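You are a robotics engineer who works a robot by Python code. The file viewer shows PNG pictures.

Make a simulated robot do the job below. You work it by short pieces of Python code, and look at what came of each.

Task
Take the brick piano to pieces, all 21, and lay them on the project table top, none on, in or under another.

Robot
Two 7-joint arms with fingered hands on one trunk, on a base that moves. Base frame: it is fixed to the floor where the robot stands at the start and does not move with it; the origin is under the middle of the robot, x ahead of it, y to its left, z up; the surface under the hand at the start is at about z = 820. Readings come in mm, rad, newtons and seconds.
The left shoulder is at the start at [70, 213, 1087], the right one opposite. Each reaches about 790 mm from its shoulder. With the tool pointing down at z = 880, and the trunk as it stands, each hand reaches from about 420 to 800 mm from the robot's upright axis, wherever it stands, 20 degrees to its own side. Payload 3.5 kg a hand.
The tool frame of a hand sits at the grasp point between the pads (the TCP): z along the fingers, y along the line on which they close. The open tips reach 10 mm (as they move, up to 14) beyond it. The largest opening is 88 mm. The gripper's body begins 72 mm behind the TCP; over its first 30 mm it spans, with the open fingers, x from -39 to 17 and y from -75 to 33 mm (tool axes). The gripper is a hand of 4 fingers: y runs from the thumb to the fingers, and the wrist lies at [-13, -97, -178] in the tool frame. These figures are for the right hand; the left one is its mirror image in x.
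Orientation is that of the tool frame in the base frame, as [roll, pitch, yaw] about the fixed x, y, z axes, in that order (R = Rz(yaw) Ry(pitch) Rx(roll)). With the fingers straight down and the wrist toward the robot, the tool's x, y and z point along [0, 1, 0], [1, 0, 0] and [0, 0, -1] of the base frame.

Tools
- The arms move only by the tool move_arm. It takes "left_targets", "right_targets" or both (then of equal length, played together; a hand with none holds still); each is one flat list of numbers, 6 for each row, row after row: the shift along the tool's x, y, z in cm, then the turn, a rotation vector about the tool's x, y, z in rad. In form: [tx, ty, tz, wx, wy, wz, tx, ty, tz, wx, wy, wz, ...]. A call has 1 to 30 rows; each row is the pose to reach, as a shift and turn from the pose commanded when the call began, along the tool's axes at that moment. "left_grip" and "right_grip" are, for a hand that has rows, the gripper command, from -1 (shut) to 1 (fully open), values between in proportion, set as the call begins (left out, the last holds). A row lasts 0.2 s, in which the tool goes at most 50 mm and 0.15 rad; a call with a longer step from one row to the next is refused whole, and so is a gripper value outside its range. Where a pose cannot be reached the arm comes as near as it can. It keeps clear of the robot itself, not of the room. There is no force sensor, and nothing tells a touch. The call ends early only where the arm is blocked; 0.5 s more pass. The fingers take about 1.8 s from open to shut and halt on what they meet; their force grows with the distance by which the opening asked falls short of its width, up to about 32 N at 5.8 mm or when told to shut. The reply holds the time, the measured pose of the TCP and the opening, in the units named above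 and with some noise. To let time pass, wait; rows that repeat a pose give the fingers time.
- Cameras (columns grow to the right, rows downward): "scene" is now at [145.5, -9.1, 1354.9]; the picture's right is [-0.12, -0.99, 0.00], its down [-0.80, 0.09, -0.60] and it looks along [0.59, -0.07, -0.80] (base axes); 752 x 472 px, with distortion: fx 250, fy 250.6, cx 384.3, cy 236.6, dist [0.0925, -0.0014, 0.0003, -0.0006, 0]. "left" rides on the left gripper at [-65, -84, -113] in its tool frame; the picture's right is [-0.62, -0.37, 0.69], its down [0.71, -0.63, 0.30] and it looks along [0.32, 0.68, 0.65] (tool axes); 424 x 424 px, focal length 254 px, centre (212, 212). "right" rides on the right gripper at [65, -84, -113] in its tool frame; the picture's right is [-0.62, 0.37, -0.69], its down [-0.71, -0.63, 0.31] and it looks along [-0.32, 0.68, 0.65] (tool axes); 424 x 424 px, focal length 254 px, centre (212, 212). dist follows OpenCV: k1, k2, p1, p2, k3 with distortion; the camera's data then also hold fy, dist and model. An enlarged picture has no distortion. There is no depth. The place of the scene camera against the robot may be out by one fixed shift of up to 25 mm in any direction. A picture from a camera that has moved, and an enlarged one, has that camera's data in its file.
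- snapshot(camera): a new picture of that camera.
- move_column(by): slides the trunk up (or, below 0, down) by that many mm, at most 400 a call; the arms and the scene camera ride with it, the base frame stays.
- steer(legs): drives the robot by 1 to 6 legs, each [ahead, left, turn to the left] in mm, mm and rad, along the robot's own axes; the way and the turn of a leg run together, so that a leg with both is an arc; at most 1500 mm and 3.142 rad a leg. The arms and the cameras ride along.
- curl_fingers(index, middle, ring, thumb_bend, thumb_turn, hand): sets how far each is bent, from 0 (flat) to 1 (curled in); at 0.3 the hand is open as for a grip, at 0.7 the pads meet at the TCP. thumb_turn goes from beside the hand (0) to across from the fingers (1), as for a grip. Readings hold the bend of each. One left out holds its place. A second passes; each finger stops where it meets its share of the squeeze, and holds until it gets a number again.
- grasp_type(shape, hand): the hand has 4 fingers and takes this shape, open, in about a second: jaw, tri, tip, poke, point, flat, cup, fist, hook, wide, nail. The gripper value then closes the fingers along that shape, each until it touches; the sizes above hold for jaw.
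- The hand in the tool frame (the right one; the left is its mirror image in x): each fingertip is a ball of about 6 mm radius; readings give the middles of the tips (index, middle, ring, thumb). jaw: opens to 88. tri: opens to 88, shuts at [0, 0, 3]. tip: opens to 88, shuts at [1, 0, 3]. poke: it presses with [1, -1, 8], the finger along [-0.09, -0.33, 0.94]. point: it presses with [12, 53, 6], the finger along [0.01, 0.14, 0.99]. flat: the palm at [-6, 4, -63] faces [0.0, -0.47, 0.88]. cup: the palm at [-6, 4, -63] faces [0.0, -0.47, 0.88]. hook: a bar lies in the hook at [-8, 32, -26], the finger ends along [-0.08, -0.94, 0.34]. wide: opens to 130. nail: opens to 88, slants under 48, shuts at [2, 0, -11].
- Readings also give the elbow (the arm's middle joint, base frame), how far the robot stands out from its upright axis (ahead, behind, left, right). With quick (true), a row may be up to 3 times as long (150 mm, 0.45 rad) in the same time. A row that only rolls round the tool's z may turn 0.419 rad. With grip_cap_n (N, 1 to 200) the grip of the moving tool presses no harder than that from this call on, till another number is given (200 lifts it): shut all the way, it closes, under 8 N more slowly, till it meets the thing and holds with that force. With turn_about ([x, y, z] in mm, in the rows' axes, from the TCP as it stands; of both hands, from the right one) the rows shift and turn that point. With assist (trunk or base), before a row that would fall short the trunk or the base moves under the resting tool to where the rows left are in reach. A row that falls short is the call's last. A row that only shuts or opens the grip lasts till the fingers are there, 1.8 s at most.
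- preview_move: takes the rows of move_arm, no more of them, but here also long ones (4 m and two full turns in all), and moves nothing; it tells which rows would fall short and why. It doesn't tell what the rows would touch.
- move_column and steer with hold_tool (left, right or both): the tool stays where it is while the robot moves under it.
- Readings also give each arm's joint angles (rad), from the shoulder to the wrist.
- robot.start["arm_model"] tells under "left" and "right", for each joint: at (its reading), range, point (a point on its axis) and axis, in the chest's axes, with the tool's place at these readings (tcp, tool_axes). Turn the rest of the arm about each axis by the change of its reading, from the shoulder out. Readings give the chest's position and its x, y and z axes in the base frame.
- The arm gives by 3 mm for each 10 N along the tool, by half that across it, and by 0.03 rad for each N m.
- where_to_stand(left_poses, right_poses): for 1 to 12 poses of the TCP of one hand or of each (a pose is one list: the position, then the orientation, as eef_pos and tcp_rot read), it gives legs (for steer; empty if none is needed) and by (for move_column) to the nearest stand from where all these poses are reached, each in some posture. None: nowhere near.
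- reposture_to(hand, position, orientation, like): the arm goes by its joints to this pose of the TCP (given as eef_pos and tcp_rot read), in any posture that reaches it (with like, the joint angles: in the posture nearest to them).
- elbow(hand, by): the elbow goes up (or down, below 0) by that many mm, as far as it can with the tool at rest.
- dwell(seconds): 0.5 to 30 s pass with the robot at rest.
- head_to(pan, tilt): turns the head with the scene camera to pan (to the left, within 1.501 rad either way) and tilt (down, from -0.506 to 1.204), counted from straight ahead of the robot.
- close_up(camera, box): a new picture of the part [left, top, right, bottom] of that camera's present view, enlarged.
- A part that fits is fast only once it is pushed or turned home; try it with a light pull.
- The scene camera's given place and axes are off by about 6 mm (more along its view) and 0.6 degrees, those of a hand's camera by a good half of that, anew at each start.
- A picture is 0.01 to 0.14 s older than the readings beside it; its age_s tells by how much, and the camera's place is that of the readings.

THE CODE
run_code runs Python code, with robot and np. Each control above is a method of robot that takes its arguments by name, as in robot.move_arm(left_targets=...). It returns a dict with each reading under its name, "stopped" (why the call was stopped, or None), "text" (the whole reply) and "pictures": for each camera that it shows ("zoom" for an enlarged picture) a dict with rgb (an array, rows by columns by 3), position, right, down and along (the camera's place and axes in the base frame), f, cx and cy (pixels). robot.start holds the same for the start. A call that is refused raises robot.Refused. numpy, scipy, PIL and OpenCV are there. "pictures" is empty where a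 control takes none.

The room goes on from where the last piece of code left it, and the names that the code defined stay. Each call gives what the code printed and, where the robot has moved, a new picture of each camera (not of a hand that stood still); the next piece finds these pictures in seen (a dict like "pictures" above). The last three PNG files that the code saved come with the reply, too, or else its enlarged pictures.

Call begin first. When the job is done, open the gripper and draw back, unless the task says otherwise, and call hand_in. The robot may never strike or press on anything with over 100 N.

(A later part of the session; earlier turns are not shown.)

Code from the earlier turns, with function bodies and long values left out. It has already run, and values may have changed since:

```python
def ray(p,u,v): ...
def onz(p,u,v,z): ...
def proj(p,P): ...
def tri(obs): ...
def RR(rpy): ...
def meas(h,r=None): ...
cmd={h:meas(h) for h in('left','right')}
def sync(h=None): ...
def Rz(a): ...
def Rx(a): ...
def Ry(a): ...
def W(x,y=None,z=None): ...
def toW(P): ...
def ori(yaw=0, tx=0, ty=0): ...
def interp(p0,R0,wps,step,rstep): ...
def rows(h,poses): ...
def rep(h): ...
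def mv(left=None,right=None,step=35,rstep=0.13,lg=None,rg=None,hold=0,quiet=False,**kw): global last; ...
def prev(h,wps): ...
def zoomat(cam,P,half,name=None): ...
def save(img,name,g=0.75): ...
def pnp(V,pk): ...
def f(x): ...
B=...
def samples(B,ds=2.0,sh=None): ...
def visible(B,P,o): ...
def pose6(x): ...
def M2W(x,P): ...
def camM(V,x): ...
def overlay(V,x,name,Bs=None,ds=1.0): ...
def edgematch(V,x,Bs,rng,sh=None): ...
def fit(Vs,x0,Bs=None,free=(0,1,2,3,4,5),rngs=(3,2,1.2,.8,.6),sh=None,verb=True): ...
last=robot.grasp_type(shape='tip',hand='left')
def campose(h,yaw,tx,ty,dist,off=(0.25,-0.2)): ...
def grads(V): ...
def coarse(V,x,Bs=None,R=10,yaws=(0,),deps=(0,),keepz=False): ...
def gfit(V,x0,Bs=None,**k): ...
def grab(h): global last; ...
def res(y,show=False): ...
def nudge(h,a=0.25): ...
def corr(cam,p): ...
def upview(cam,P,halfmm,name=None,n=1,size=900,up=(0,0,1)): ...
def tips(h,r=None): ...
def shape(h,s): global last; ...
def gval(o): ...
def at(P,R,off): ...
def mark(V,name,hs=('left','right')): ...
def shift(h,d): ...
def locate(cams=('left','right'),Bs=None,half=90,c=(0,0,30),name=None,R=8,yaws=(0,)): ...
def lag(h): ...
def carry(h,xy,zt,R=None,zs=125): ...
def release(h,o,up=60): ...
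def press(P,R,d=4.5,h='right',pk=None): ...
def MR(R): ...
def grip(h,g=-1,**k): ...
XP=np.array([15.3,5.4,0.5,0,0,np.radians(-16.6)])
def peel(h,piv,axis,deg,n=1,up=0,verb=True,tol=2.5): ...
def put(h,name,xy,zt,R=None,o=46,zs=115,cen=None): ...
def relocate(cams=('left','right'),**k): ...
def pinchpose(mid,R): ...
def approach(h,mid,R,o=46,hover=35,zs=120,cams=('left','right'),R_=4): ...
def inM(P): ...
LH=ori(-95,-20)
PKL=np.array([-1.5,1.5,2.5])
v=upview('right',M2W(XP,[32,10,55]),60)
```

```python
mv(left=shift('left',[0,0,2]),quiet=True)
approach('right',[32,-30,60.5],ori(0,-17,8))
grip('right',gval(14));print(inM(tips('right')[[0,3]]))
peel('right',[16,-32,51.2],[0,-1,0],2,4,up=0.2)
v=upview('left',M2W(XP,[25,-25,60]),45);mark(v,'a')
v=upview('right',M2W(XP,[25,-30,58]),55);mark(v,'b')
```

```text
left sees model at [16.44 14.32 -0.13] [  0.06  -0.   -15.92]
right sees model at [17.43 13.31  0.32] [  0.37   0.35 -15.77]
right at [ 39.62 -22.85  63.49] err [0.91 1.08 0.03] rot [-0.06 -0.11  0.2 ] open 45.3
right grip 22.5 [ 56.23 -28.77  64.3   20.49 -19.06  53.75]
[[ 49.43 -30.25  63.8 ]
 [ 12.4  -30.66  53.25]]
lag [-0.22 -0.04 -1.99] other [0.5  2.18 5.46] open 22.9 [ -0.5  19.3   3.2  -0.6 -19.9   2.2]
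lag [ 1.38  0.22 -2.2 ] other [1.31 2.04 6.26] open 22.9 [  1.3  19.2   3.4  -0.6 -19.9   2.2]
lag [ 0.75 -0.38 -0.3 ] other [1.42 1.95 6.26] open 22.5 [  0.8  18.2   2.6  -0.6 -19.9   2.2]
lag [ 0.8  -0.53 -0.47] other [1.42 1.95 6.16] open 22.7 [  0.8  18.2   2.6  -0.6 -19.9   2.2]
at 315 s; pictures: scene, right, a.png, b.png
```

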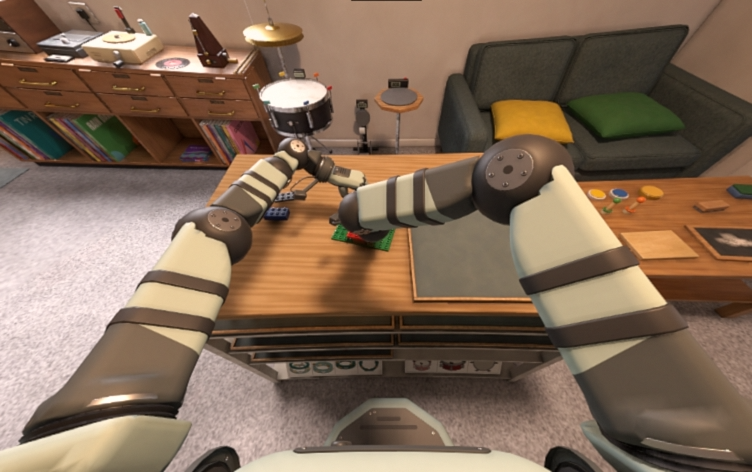

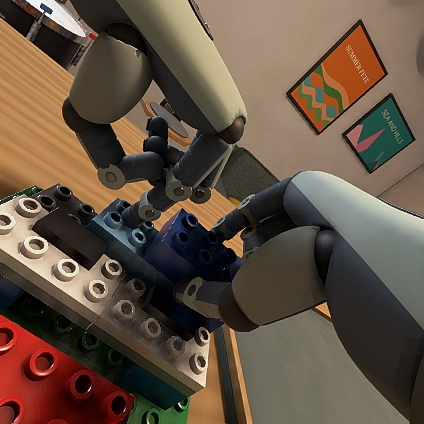

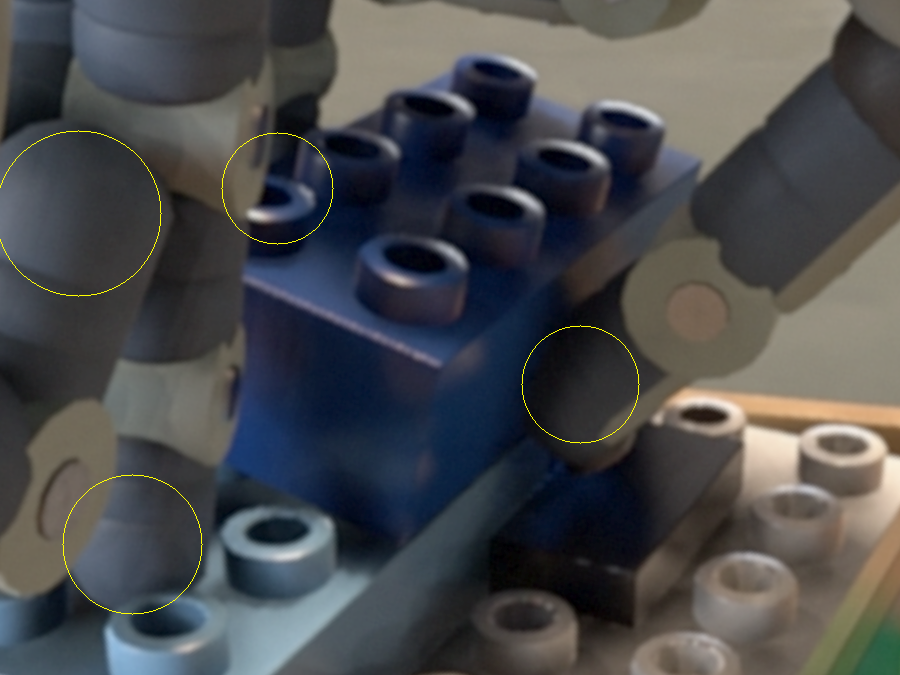

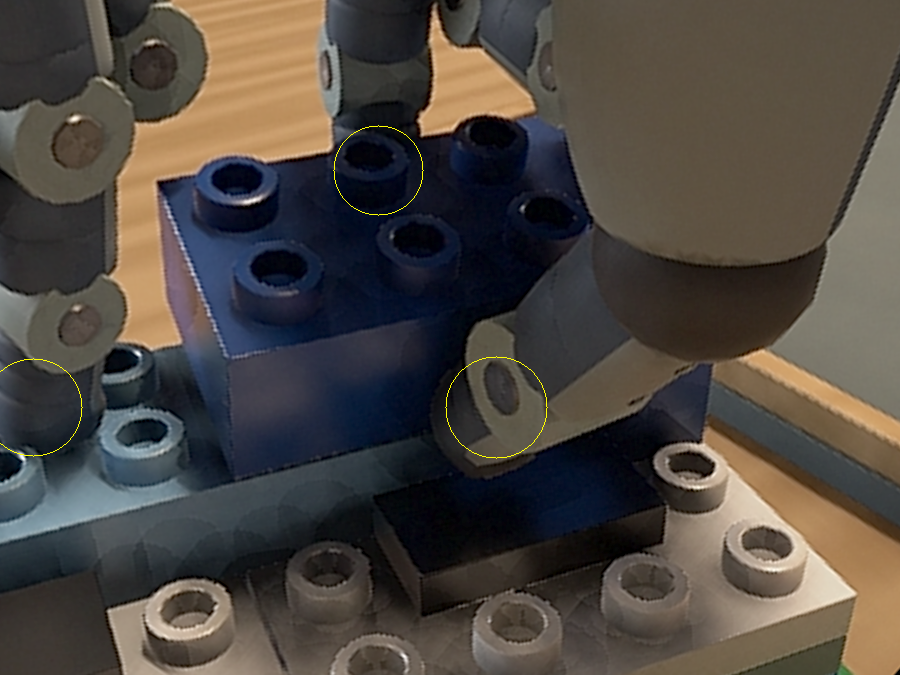

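```python
mv(rg=-1,grip_cap_n=20,quiet=True)
ok=peel('right',[16,-32,51.2],[0,-1,0],0.5,6,up=1.2,tol=4)
v=upview('left',M2W(XP,[25,-25,62]),50,'a',size=600)
if ok:
    mv(right=shift('right',[0,-3,12]),step=4)
v=upview('right',cmd['right'][0],55,'b',size=600)
```

```text
lag [ 2.22 -0.48 -0.59] other [-0.42  0.92  6.06] open 22.8 [ -0.2  17.9   2.3   0.  -21.3   2.3]
lag [-0.22  0.41 -1.01] other [-0.4   0.72  6.06] open 22.8 [ -0.2  17.9   2.3   0.  -21.3   2.3]
lag [-0.01  2.09 -0.72] other [-0.54  1.31  5.66] open 22.7 [ -0.2  17.9   2.3   0.  -21.3   2.3]
lag [0.09 0.95 0.26] other [-0.28  0.33  5.46] open 22.8 [ -0.2  17.9   2.3   0.  -21.3   2.3]
lag [-0.43  0.07  0.15] other [-0.16  0.14  5.56] open 22.8 [ -0.2  17.9   2.3   0.  -21.3   2.3]
lag [-0.89  1.4  -0.66] other [-0.27  0.23  5.66] open 22.8 [ -0.2  17.9   2.3   0.  -21.3   2.3]
right at [ 35.8  -27.21  86.29] err [-0.44 -0.99  0.14] rot [-0.24 -0.23  0.02] open 22.8
at 322 s; pictures: scene, right, a.png, b.png
```

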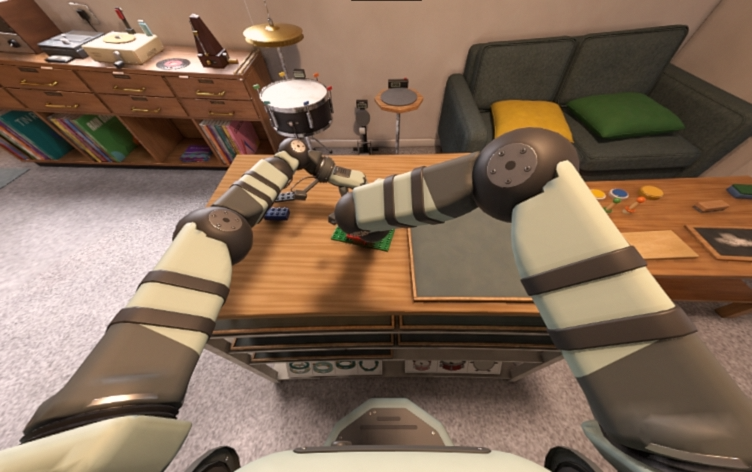

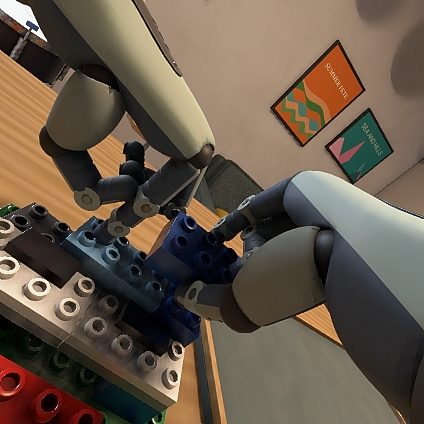

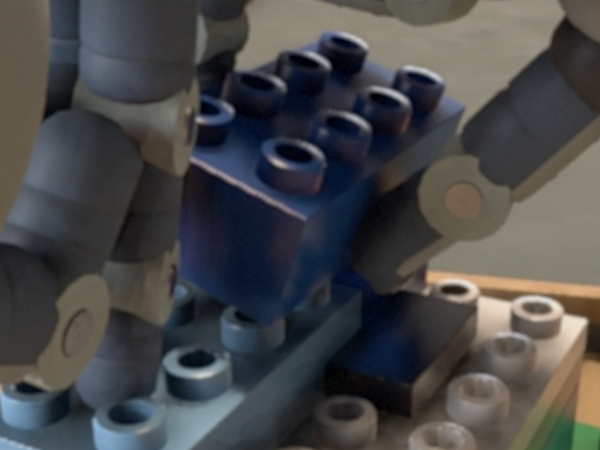

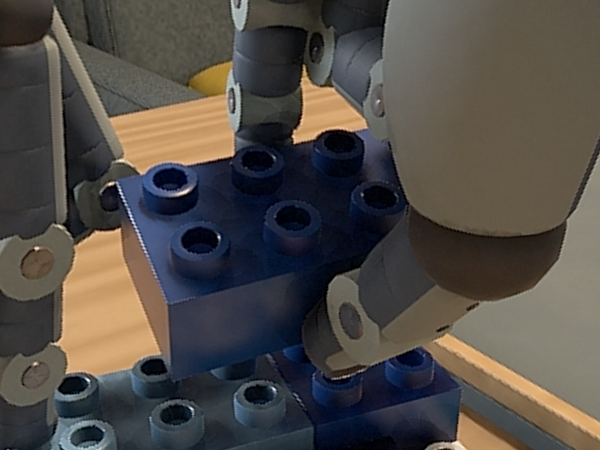

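```python
B.pop('w2R')
Rp=ori(55,-17,8)
print(prev('right',[(W(60,-80,115),ori(20,-17,8)),(W(200,-40,115),Rp),(W(200,-40,10),Rp)]))
```

```text
right hand would fall short: row 2, 3 (row 2: the arm is stretched; short by 40.0 mm and 0.157 rad; no clear posture reaches the last pose from here; it does with the base 200.0 mm ahead and 0.0 to the left; with assist the robot looks for a place from which the rows are in reach)
right fingertips at the last pose, as now bent (base frame): [[788.0, 210.0, 832.0], [777.0, 175.0, 876.0], [787.0, 163.0, 878.0], [766.0, 180.0, 822.0]]
at 322 s; pictures: scene
```

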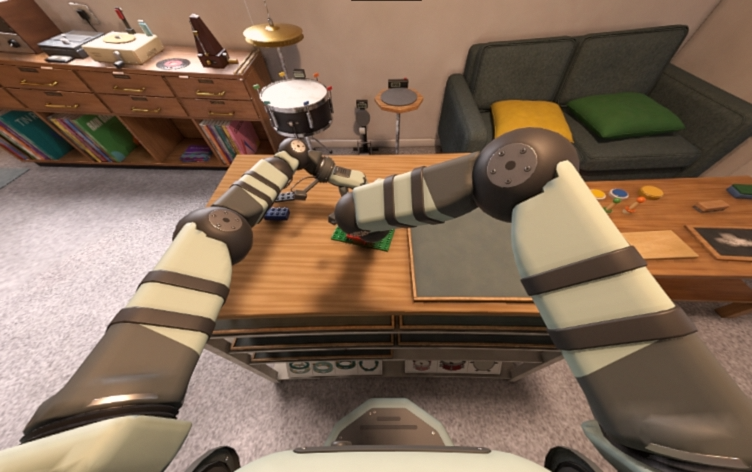

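```python
Rp=ori(45,-17,8)
t=prev('right',[(W(20,-60,115),cmd['right'][1]),(W(-165,-40,115),Rp),(W(-165,-40,10),Rp)]);print(t)
if t.startswith('every'):
    mv(right=shift('right',[-10,-25,15]),step=10,quiet=True)
    put('right','w2R',(-165,-40),14,Rp)
v=upview('scene',W(-100,-10,5),150,'a',size=600)
```

```text
every row is in reach
right fingertips at the last pose, as now bent (base frame): [[426.0, 233.0, 831.0], [409.0, 199.0, 875.0], [417.0, 187.0, 877.0], [399.0, 206.0, 820.0]]
down at [-165.11  -40.28   14.  ] [ 0.05 -0.31  2.9 ] 22.8
at 333 s; pictures: scene, right, a.png
```

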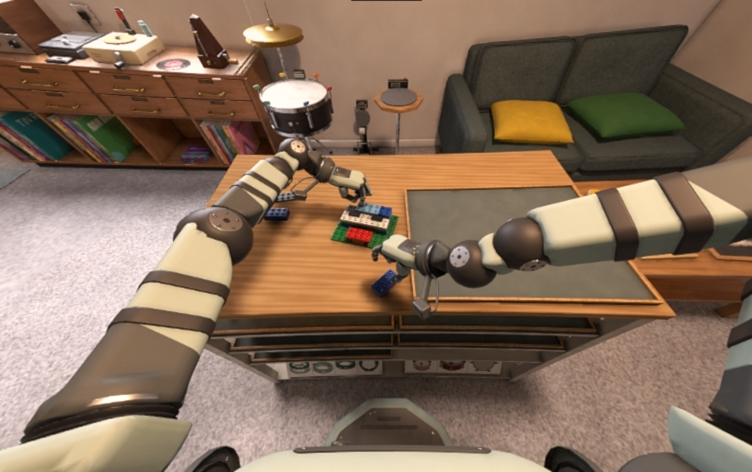

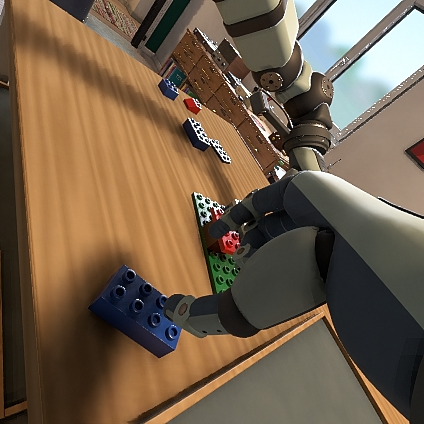

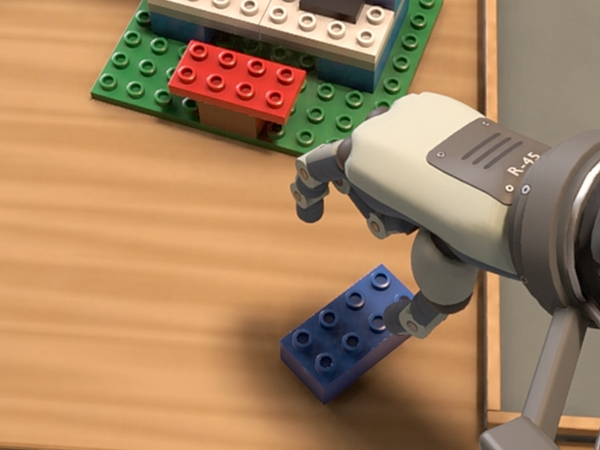

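```python
approach('right',[32,-55,43.8],ori(0,14))
grip('right',gval(14),grip_cap_n=200);print(inM(tips('right')[[0,3]]))
ok=peel('right',[48,-55,32],[0,1,0],2,4,up=0.0)
v=upview('right',M2W(XP,[25,-50,45]),45,'a',size=600)
if ok: ok=peel('right',[48,-55,32],[0,1,0],0.5,5,up=1.3)
if ok: mv(right=shift('right',[0,-3,14]),step=4)
v=upview('scene',M2W(XP,[20,-30,45]),70,'b',size=600)
```

```text
left sees model at [15.93 15.17  0.87] [  0.1   -0.02 -15.08]
right sees model at [14.   15.41  0.36] [  0.21   0.18 -15.23]
right at [ 31.28 -45.24  46.29] err [-0.8   1.08 -0.53] rot [ 0.27 -0.12 -0.19] open 48.0
right grip 23.4 [ 49.52 -50.4   41.69  14.77 -40.47  51.33]
[[ 50.52 -54.37  41.19]
 [ 14.38 -53.87  50.83]]
lag [0.83 0.86 1.64] other [-0.33  1.13  5.56] open 23.3 [ -0.4  18.5   2.5   0.  -18.9   1.9]
lag [ 0.6  -0.19 -0.37] other [-0.34  1.23  5.76] open 23.2 [ -0.4  18.5   2.5   0.  -18.9   1.9]
lag [ 0.84  0.5  -0.06] other [-0.71  0.9   7.66] open 23.1 [ -0.4  18.5   2.5   0.  -18.9   1.9]
lag [-0.12  1.02 -0.43] other [-0.81  0.8   7.66] open 23.1 [ -0.4  18.5   2.5   0.  -18.9   1.9]
lag [-0.25  0.86 -1.44] other [-0.69  0.6   7.76] open 23.1 [ -0.4  18.5   2.5   0.  -18.9   1.9]
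lag [ 0.32 -0.66 -0.66] other [-0.5   0.62  7.66] open 23.1 [ -0.4  18.5   2.5   0.  -18.9   1.9]
lag [ 1.09  0.64 -1.57] other [-0.33  1.13  7.66] open 23.1 [ -0.4  18.5   2.5   0.3 -19.    2. ]
lag [ 1.34  0.91 -0.48] other [-0.35  1.43  7.66] open 23.1 [ -0.4  18.5   2.5   0.3 -19.    2. ]
lag [ 1.18 -0.26 -2.49] other [-0.5   0.72  7.56] open 23.1 [ -0.4  18.5   2.5   0.3 -19.    2. ]
right at [ 34.4  -50.05  68.39] err [-0.45  0.03 -1.49] rot [-0.15  0.1   0.15] open 23.2
at 349 s; pictures: scene, right, a.png, b.png
```

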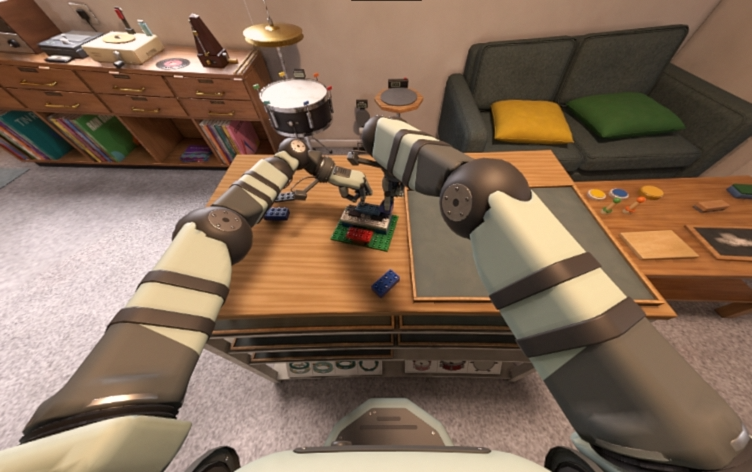

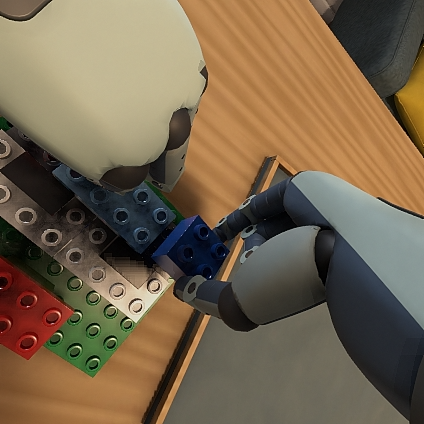

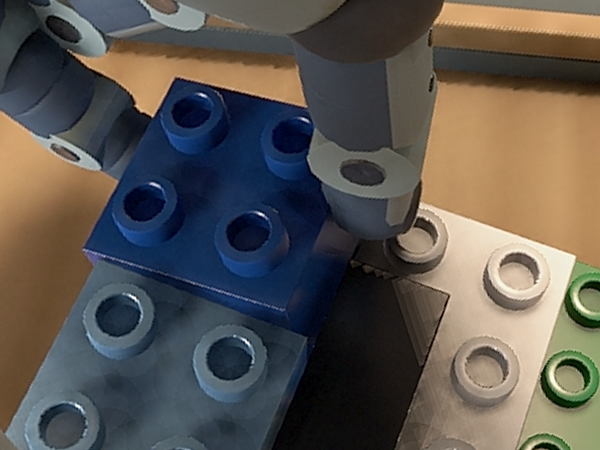

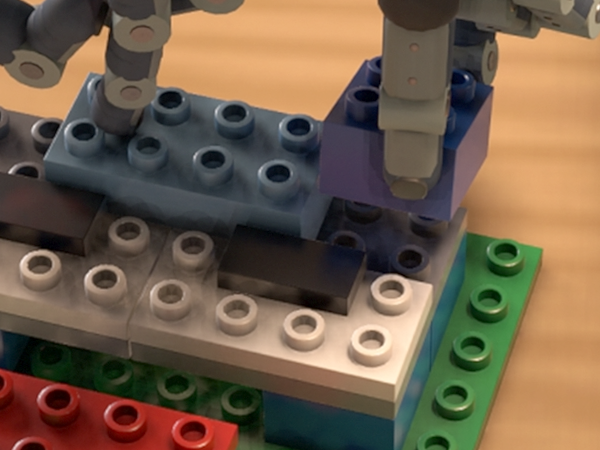

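```python
B.pop('w1R')
Rp=ori(45,14)
t=prev('right',[(W(20,-60,115),cmd['right'][1]),(W(-170,50,115),Rp),(W(-170,50,14),Rp)]);print(t)
assert t.startswith('every')
mv(left=[shift('left',[0,0,20]),(W(40,170,130),ori(-30,0))],step=15,quiet=True);nudge('left')
put('right','w1R',(-170,50),16,Rp)
mv(right=(W(0,-120,130),ori(75,-20)),quiet=True);nudge('right')
shape('right','poke');shape('left','tip');mv(lg=gval(46),quiet=True)
relocate(R=5)
RH=ori(75,-20)
press([32,-48,32],RH,6.5)
approach('left',[32,0,43.3],ori(0,15,-8))
grip('left',gval(14));print(inM(tips('left')[[0,3]]))
v=upview('left',M2W(XP,[25,0,45]),50);mark(v,'a')
v=upview('right',M2W(XP,[20,0,45]),45);mark(v,'b')
```

```text
every row is in reach
right fingertips at the last pose, as now bent (base frame): [[427.0, 322.0, 826.0], [426.0, 312.0, 881.0], [436.0, 302.0, 887.0], [399.0, 299.0, 836.0]]
down at [-169.75   50.26   16.05] [ 0.3  -0.14  1.55] 23.8
left sees model at [16.58 14.95  0.66] [  0.13  -0.03 -14.95]
right sees model at [16.48 16.07  0.06] [  0.2   -0.12 -14.86]
right at [ 37.41 -42.53  38.79] err [ 1.08 -0.27  5.13] rot [ 0.16 -0.4  -0.04] open 0.0
tip [ 36.38 -40.28  36.5 ]
left sees model at [15.81 15.88  0.37] [ -0.03  -0.48 -14.98]
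right sees model at [15.82 16.64 -0.69] [  0.26   0.08 -14.9 ]
left at [48.1   8.08 46.39] err [ 0.63 -0.1   0.11] rot [ 0.11 -0.   -0.02] open 45.0
left grip 27.9 [65.15  2.44 38.85 27.48 11.24 50.67]
[[51.23 -0.63 38.35]
 [12.57 -1.84 50.17]]
at 379 s; pictures: scene, right, left, a.png, b.png
```

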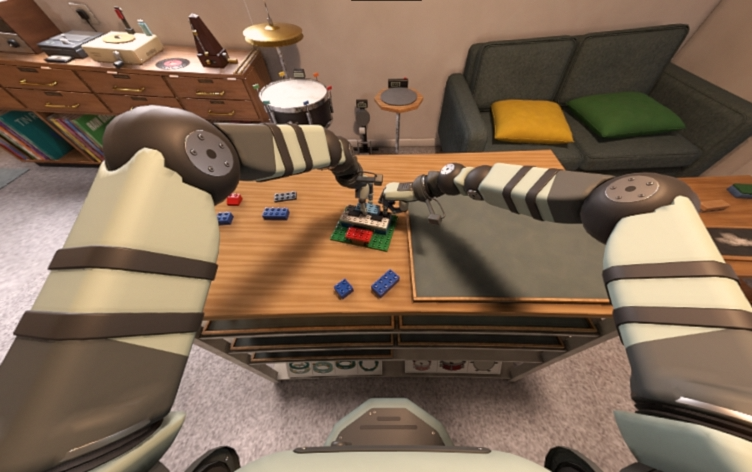

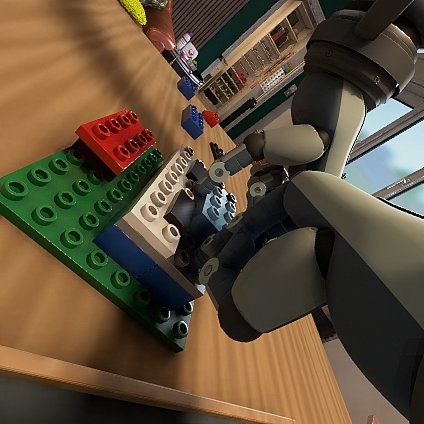

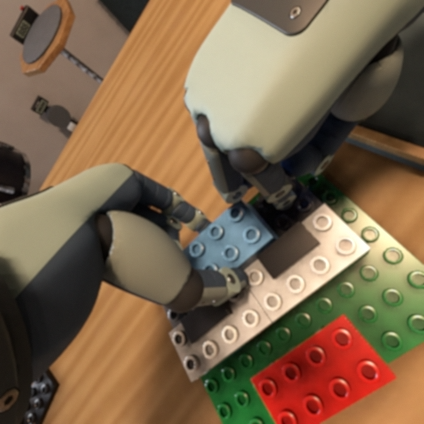

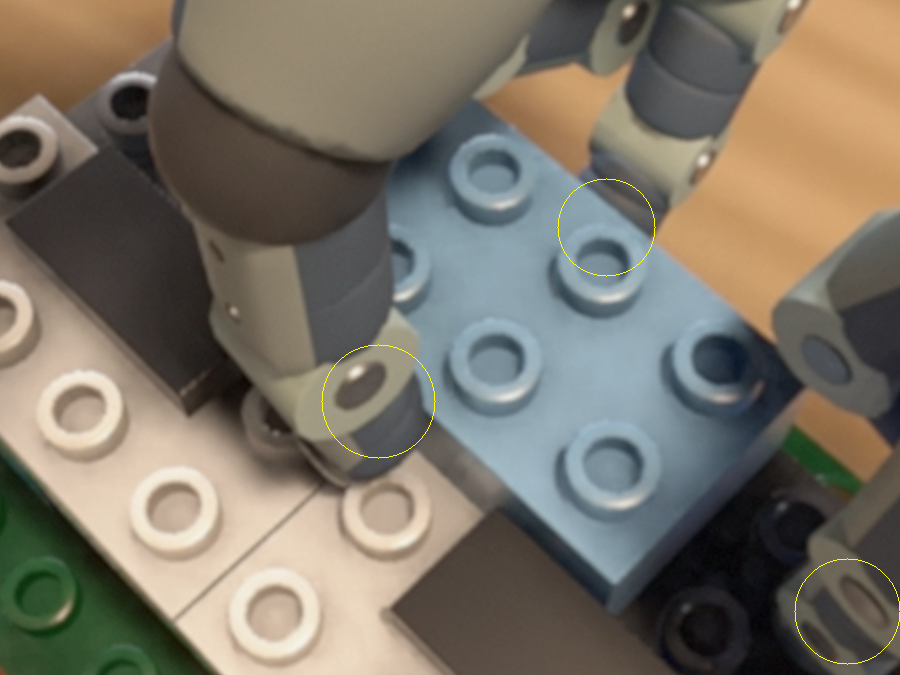

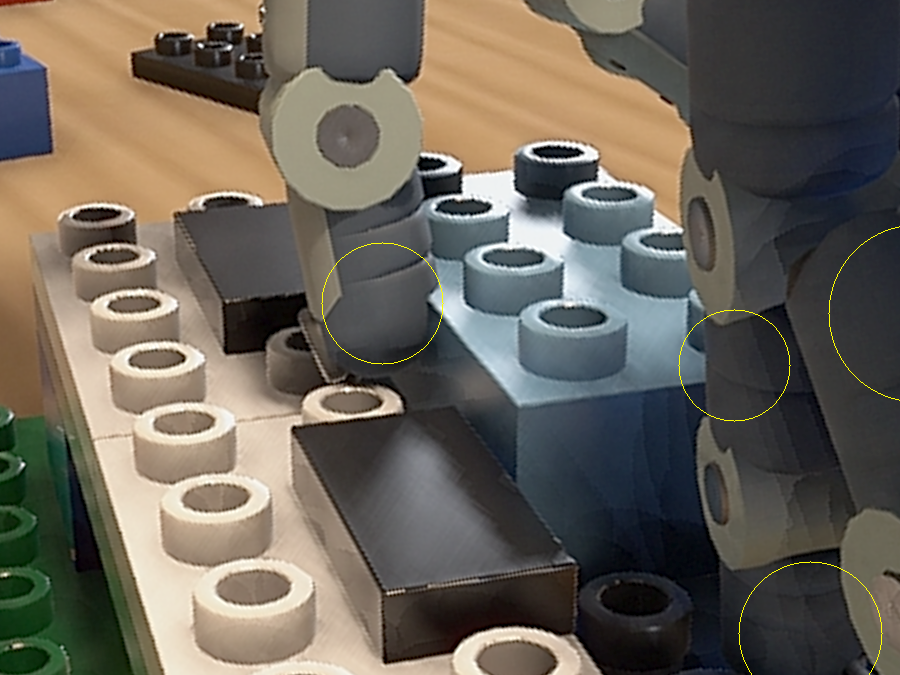

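```python
mv(lg=gval(14),hold=2)
ok=peel('left',[48,0,32],[0,1,0],2,5,up=0.0,tol=7)
v=upview('right',M2W(XP,[20,0,45]),45);mark(v,'b')
```

```text
left at [48.22  7.69 46.59] err [ 0.76 -0.5   0.31] rot [ 0.06 -0.23 -0.05] open 27.9
lag [ 0.59 -0.45 -0.42] other [ 2.02 -0.81  6.33] open 27.9 [ -0.3  19.1   3.   -1.7 -21.3   1.7]
lag [-0.73  0.03 -1.43] other [ 2.12 -0.8   6.33] open 27.3 [ -0.3  19.1   3.    0.2 -21.8   2.8]
lag [-0.36 -0.98 -1.82] other [1.25 0.24 5.83] open 27.2 [ -0.3  19.1   3.   -0.1 -20.5   1.4]
lag [-0.11 -0.49 -0.19] other [1.44 0.46 6.13] open 25.4 [ -0.5  17.8   3.4  -1.1 -21.    2.2]
lag [ 0.64 -0.06 -0.25] other [-0.37 -0.97  5.73] open 24.6 [  0.4  19.1   3.1  -1.3 -19.7   1.6]
at 384 s; pictures: scene, left, b.png
```

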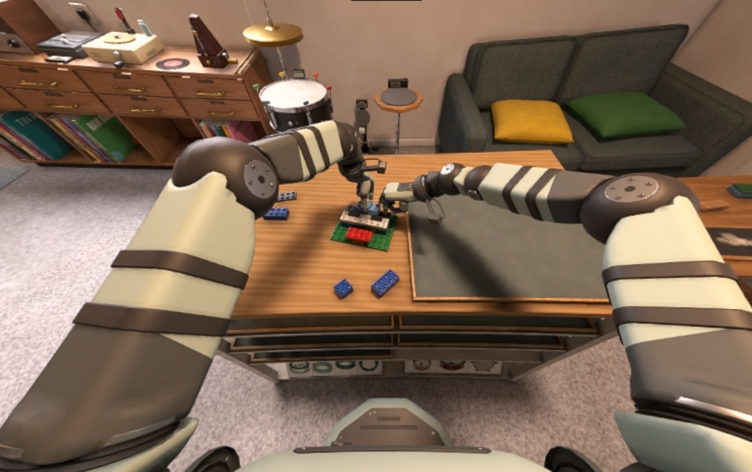

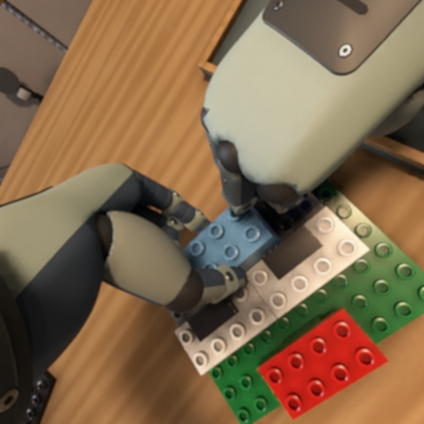

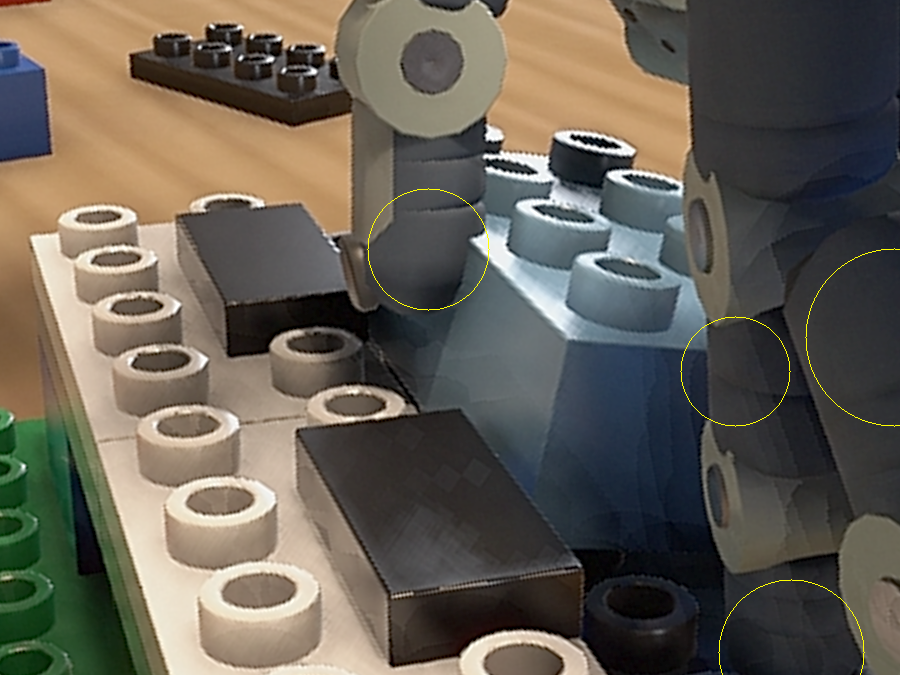

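```python
ok=peel('left',[48,0,32],[0,1,0],0.5,4,up=1.3,tol=4)
assert ok
mv(left=[shift('left',[2,6,3]),shift('left',[6,25,14])],step=4)
v=upview('scene',M2W(XP,[20,10,45]),70,'b',size=600)
```

```text
lag [ 0.98  0.31 -1.46] other [-0.27 -0.96  5.73] open 25.0 [  0.8  18.4   2.9  -0.5 -20.4   2.1]
lag [ 0.84 -1.16 -2.66] other [-0.28 -0.86  5.73] open 26.5 [  0.8  18.4   2.9  -0.5 -20.4   2.1]
lag [ 1.25  1.22 -0.27] other [-0.37 -1.07  5.73] open 28.4 [ -0.2  18.8   2.3  -1.  -20.4   2.2]
lag [ 1.11  1.26 -1.28] other [-0.36 -1.17  5.73] open 25.0 [ -0.9  19.4   3.5   0.3 -18.8   2.4]
left at [56.18 32.87 66.39] err [-0.38  0.51 -1.98] rot [-0.06 -0.08  0.09] open 28.9
at 390 s; pictures: scene, left, b.png
```

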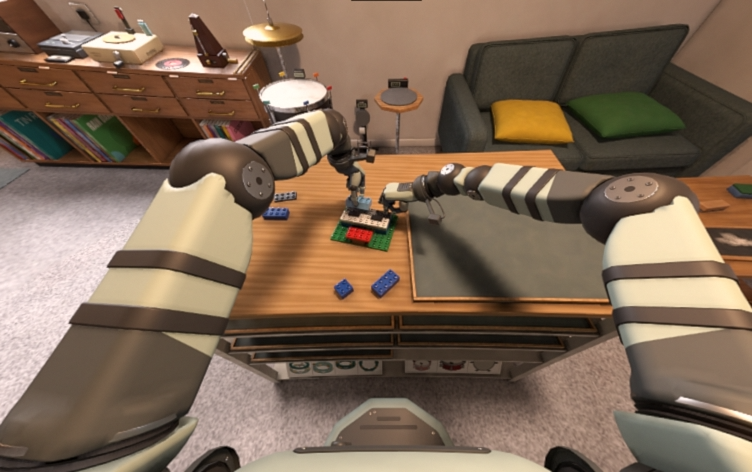

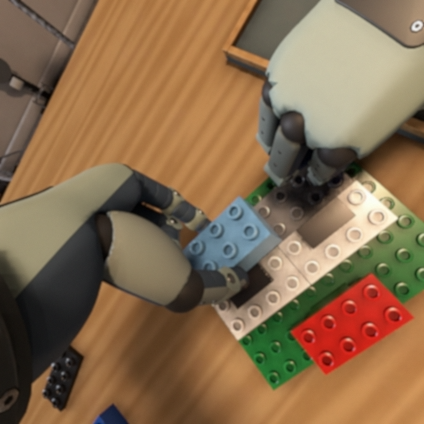

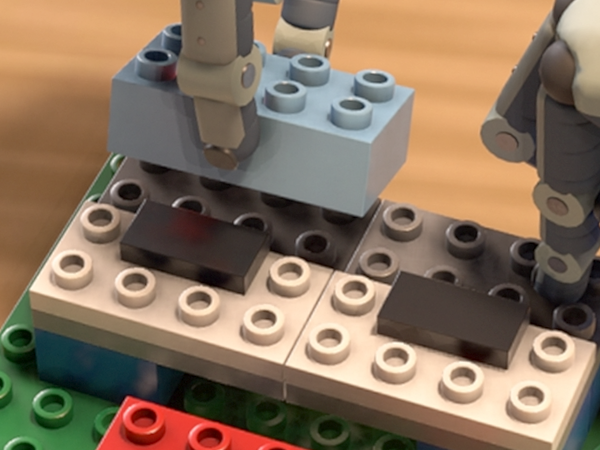

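```python
B.pop('w1M')
mv(right=shift('right',[0,0,2]),quiet=True)
put('left','w1M',(-15,275),15,ori(0,15,-8))
mv(left=(W(-20,130,110),ori(-15,0)),quiet=True)
shape('left','nail');mv(lg=gval(20),quiet=True);mv(lg=gval(20),hold=2,quiet=True)
c=toW(corr('right',robot.snapshot(camera='right')['pictures']['right'])['position']);print(c)
mv(left=(W(-35,60,c[2]-18),ori(-4,0)));print(last['left_fingertips'])
v=upview('right',cmd['left'][0]+[0,0,14],36);mark(v,'a',('left',))
shape('left','tip');mv(lg=gval(20),quiet=True);mv(lg=gval(20),hold=2,quiet=True);print(last['left_fingertips'])
v=upview('right',cmd['left'][0]+[0,0,8],36);mark(v,'b',('left',))
```

```text
down at [-14.91 275.01  13.2 ] [1.13 0.58 1.6 ] 25.4
[ -58.29 -138.46  115.82]
left at [-33.42  60.22  97.09] err [ 1.58  0.22 -0.72] rot [ 0.05 -0.04 -0.23] open 19.6
[[-1.8, 16.4, -9.8], [7.5, -3.4, -39.0], [21.1, -5.8, -46.1], [-2.8, -16.5, -12.0]]
[[-0.1, 15.7, 3.8], [6.4, -3.1, -40.4], [20.8, -6.3, -45.7], [-0.2, -17.3, 3.0]]
at 412 s; pictures: scene, left, a.png, b.png
```

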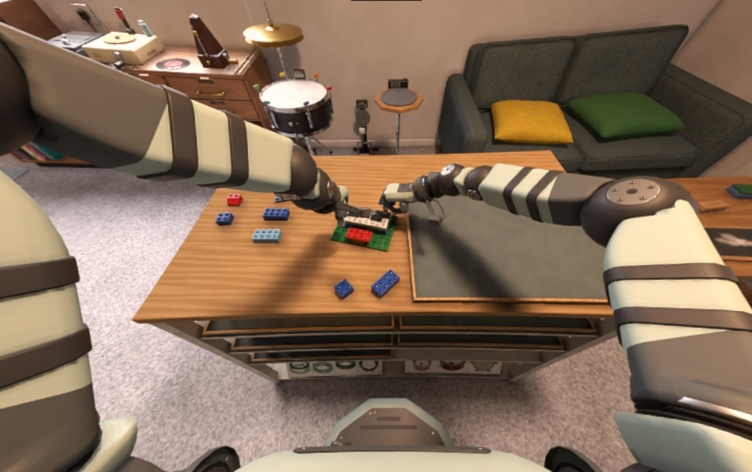

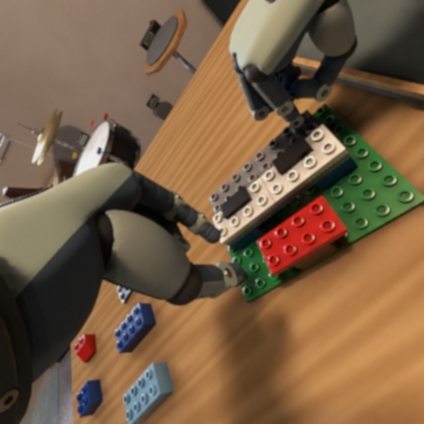

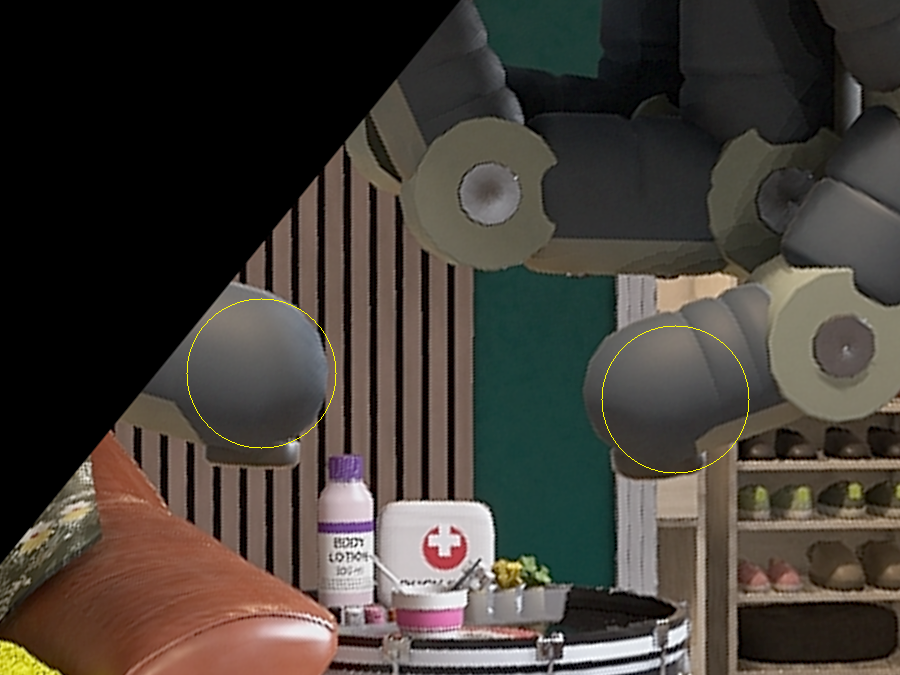

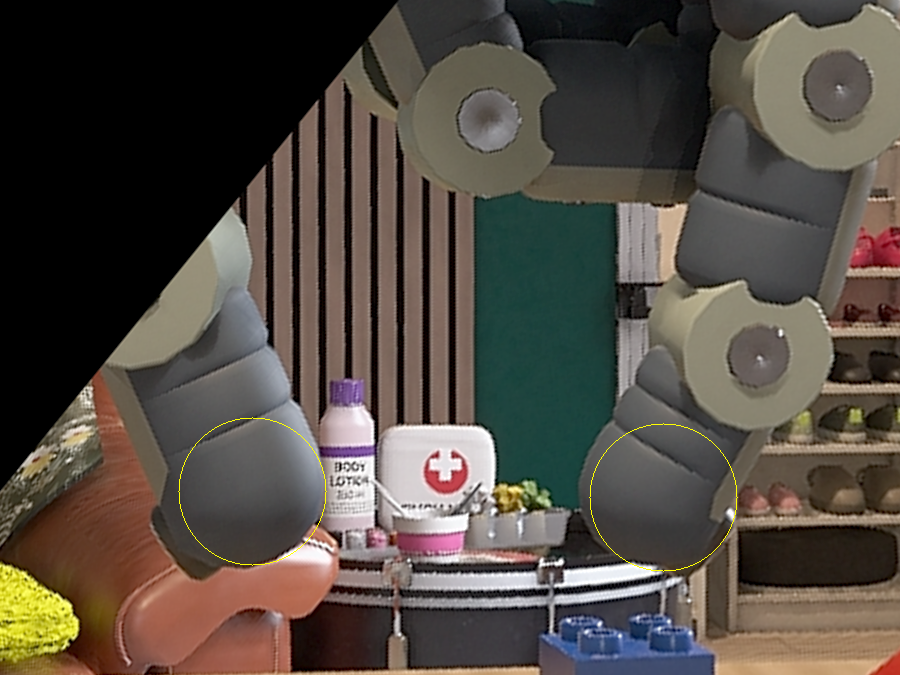

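```python
shape('left','nail')
def pinchpose(mid,R,off=None): 
    if off is None: off=OFF
    R=MR(R);return (M2W(XP,mid)-R@np.array(off),R)
OFF=[-2,0,-11.0]
approach('left',[8.5,32,46.6],ori(0,7),o=28,hover=25,zs=100)
print(inM(tips('left')[[0,3]]))
v=upview('left',M2W(XP,[8,32,45]),35);mark(v,'a')
v=upview('right',M2W(XP,[5,32,45]),30);mark(v,'b')
```

```text
left sees model at [15.14 18.01  0.66] [  0.21  -0.15 -14.65]
right sees model at [16.42 16.35  0.99] [  0.2   -0.05 -14.47]
left at [31.82 48.09 36.99] err [ 0.57 -0.19  0.81] rot [0.09 0.12 0.19] open 28.0
[[ 29.55  33.42  43.94]
 [-11.85  33.47  50.54]]
at 416 s; pictures: scene, left, a.png, b.png
```

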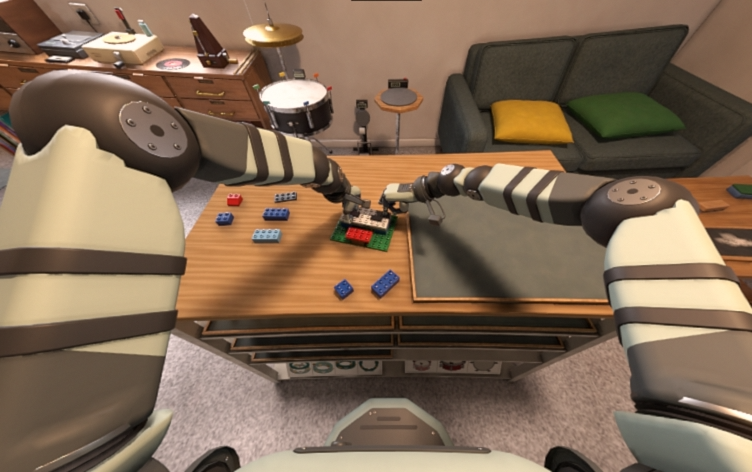

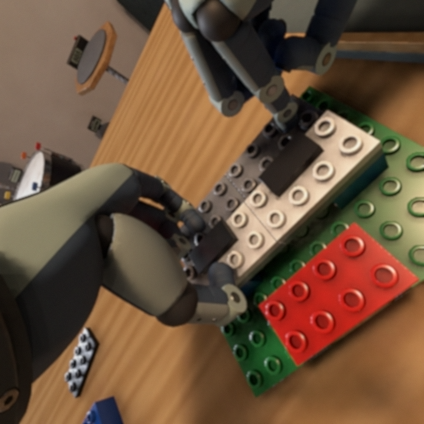

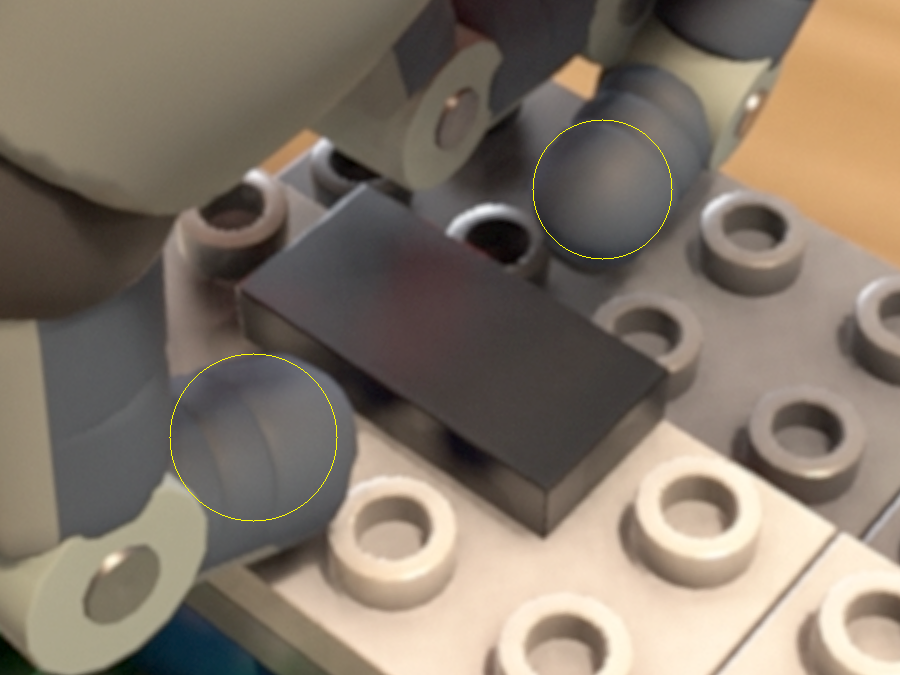

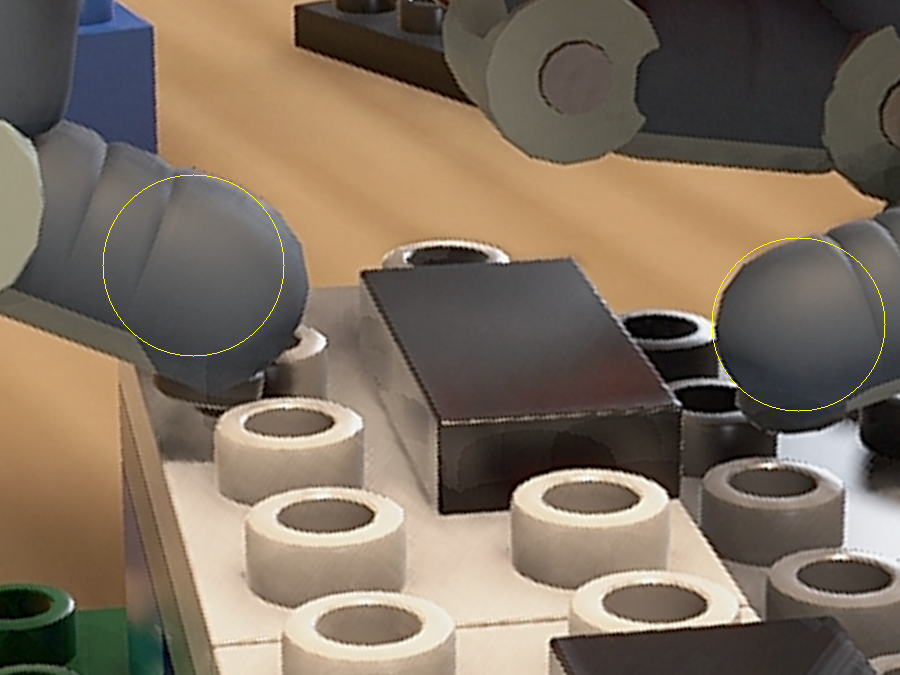

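```python
grip('left',gval(4),grip_cap_n=12);print(inM(tips('left')[[0,3]]),lag('left'))
v=upview('left',M2W(XP,[8,32,45]),35);mark(v,'a')
v=upview('right',M2W(XP,[5,32,45]),30);mark(v,'b')
```

```text
left grip 13.3 [45.37 41.27 45.15 21.01 47.81 49.82]
[[22.58 30.75 44.65]
 [-2.63 30.96 49.32]] [ 0.7  -0.69 -0.29]
at 419 s; pictures: scene, left, a.png, b.png
```

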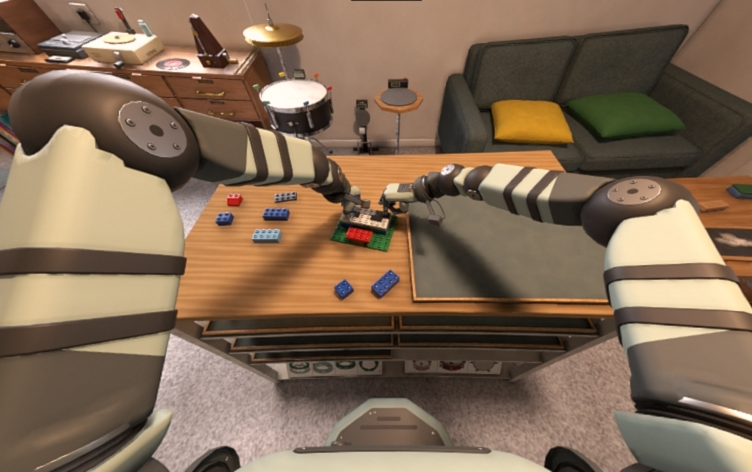

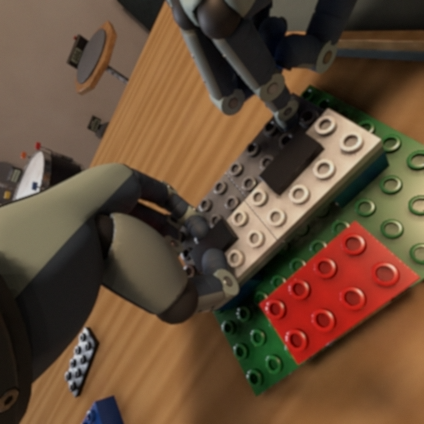

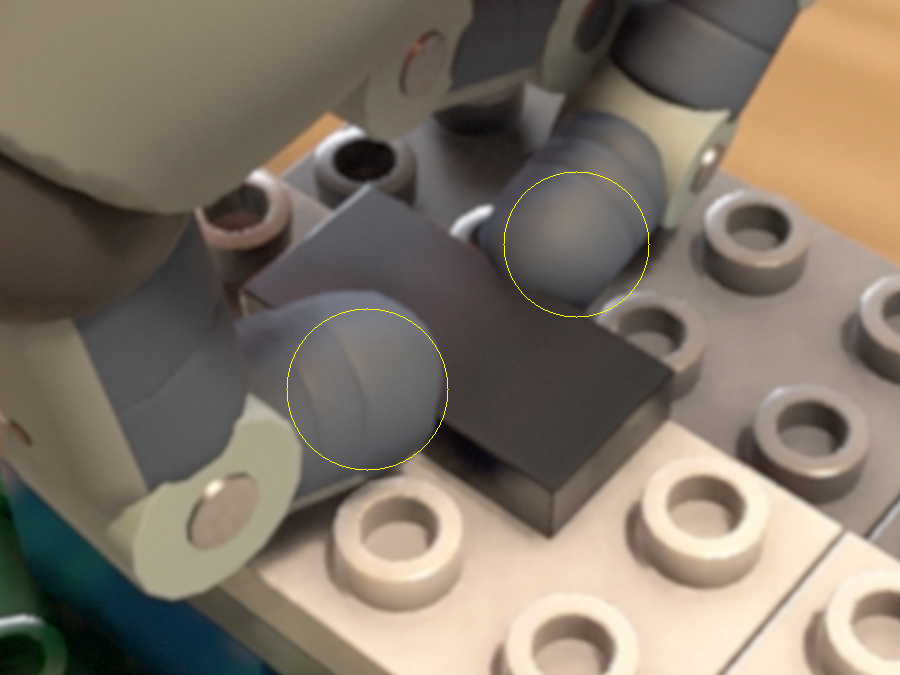

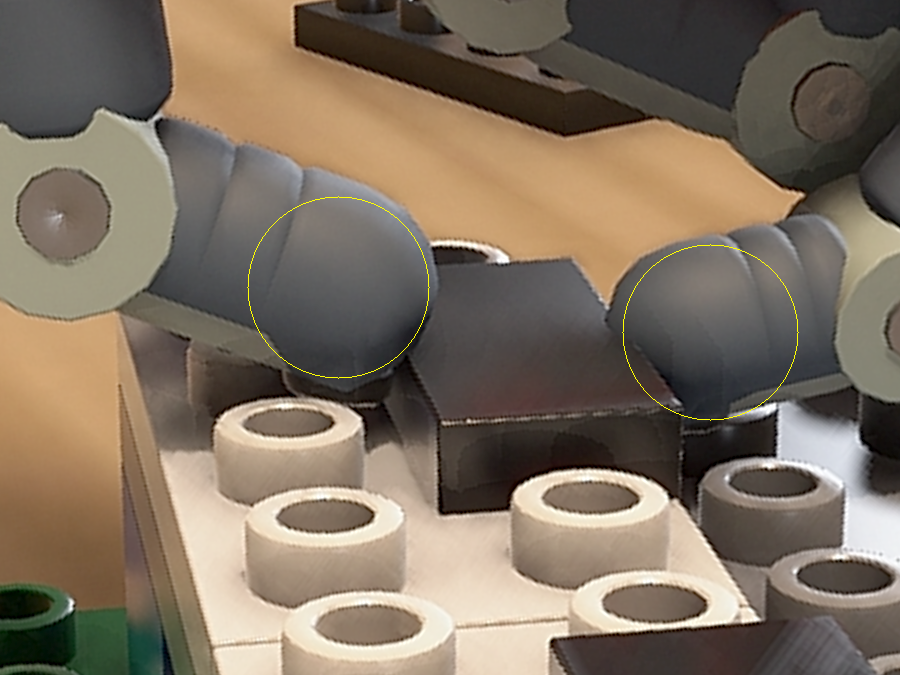

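```python
mv(lg=gval(20),quiet=True)
peel('left',[-3,32,47],[0,1,0],5.5,1,up=-0.2,tol=99)
grip('left',gval(4),grip_cap_n=12);print(inM(tips('left')[[0,3]]),lag('left'))
v=upview('right',M2W(XP,[5,32,45]),30);mark(v,'a')
ok=peel('left',[0,32,42],[0,-1,0],12,1,up=0.8,tol=3)
v=upview('right',M2W(XP,[5,32,45]),30);mark(v,'b')
```

```text
lag [ 0.36 -0.56  1.13] other [ 0.26 -1.53  3.13] open 20.1 [ -1.9  16.  -11.4  -1.9 -16.  -11.4]
left grip 11.8 [43.3  42.25 42.65 20.9  49.47 49.46]
[[20.33 31.18 42.15]
 [-3.16 32.54 48.96]] [0.52 0.05 0.03]
lag [ 0.03  0.76 -0.68] other [ 0.04 -1.14  3.13] open 10.2 [ -3.   10.9 -10.8  -2.2 -12.2 -12.3]
at 424 s; pictures: scene, left, a.png, b.png
```

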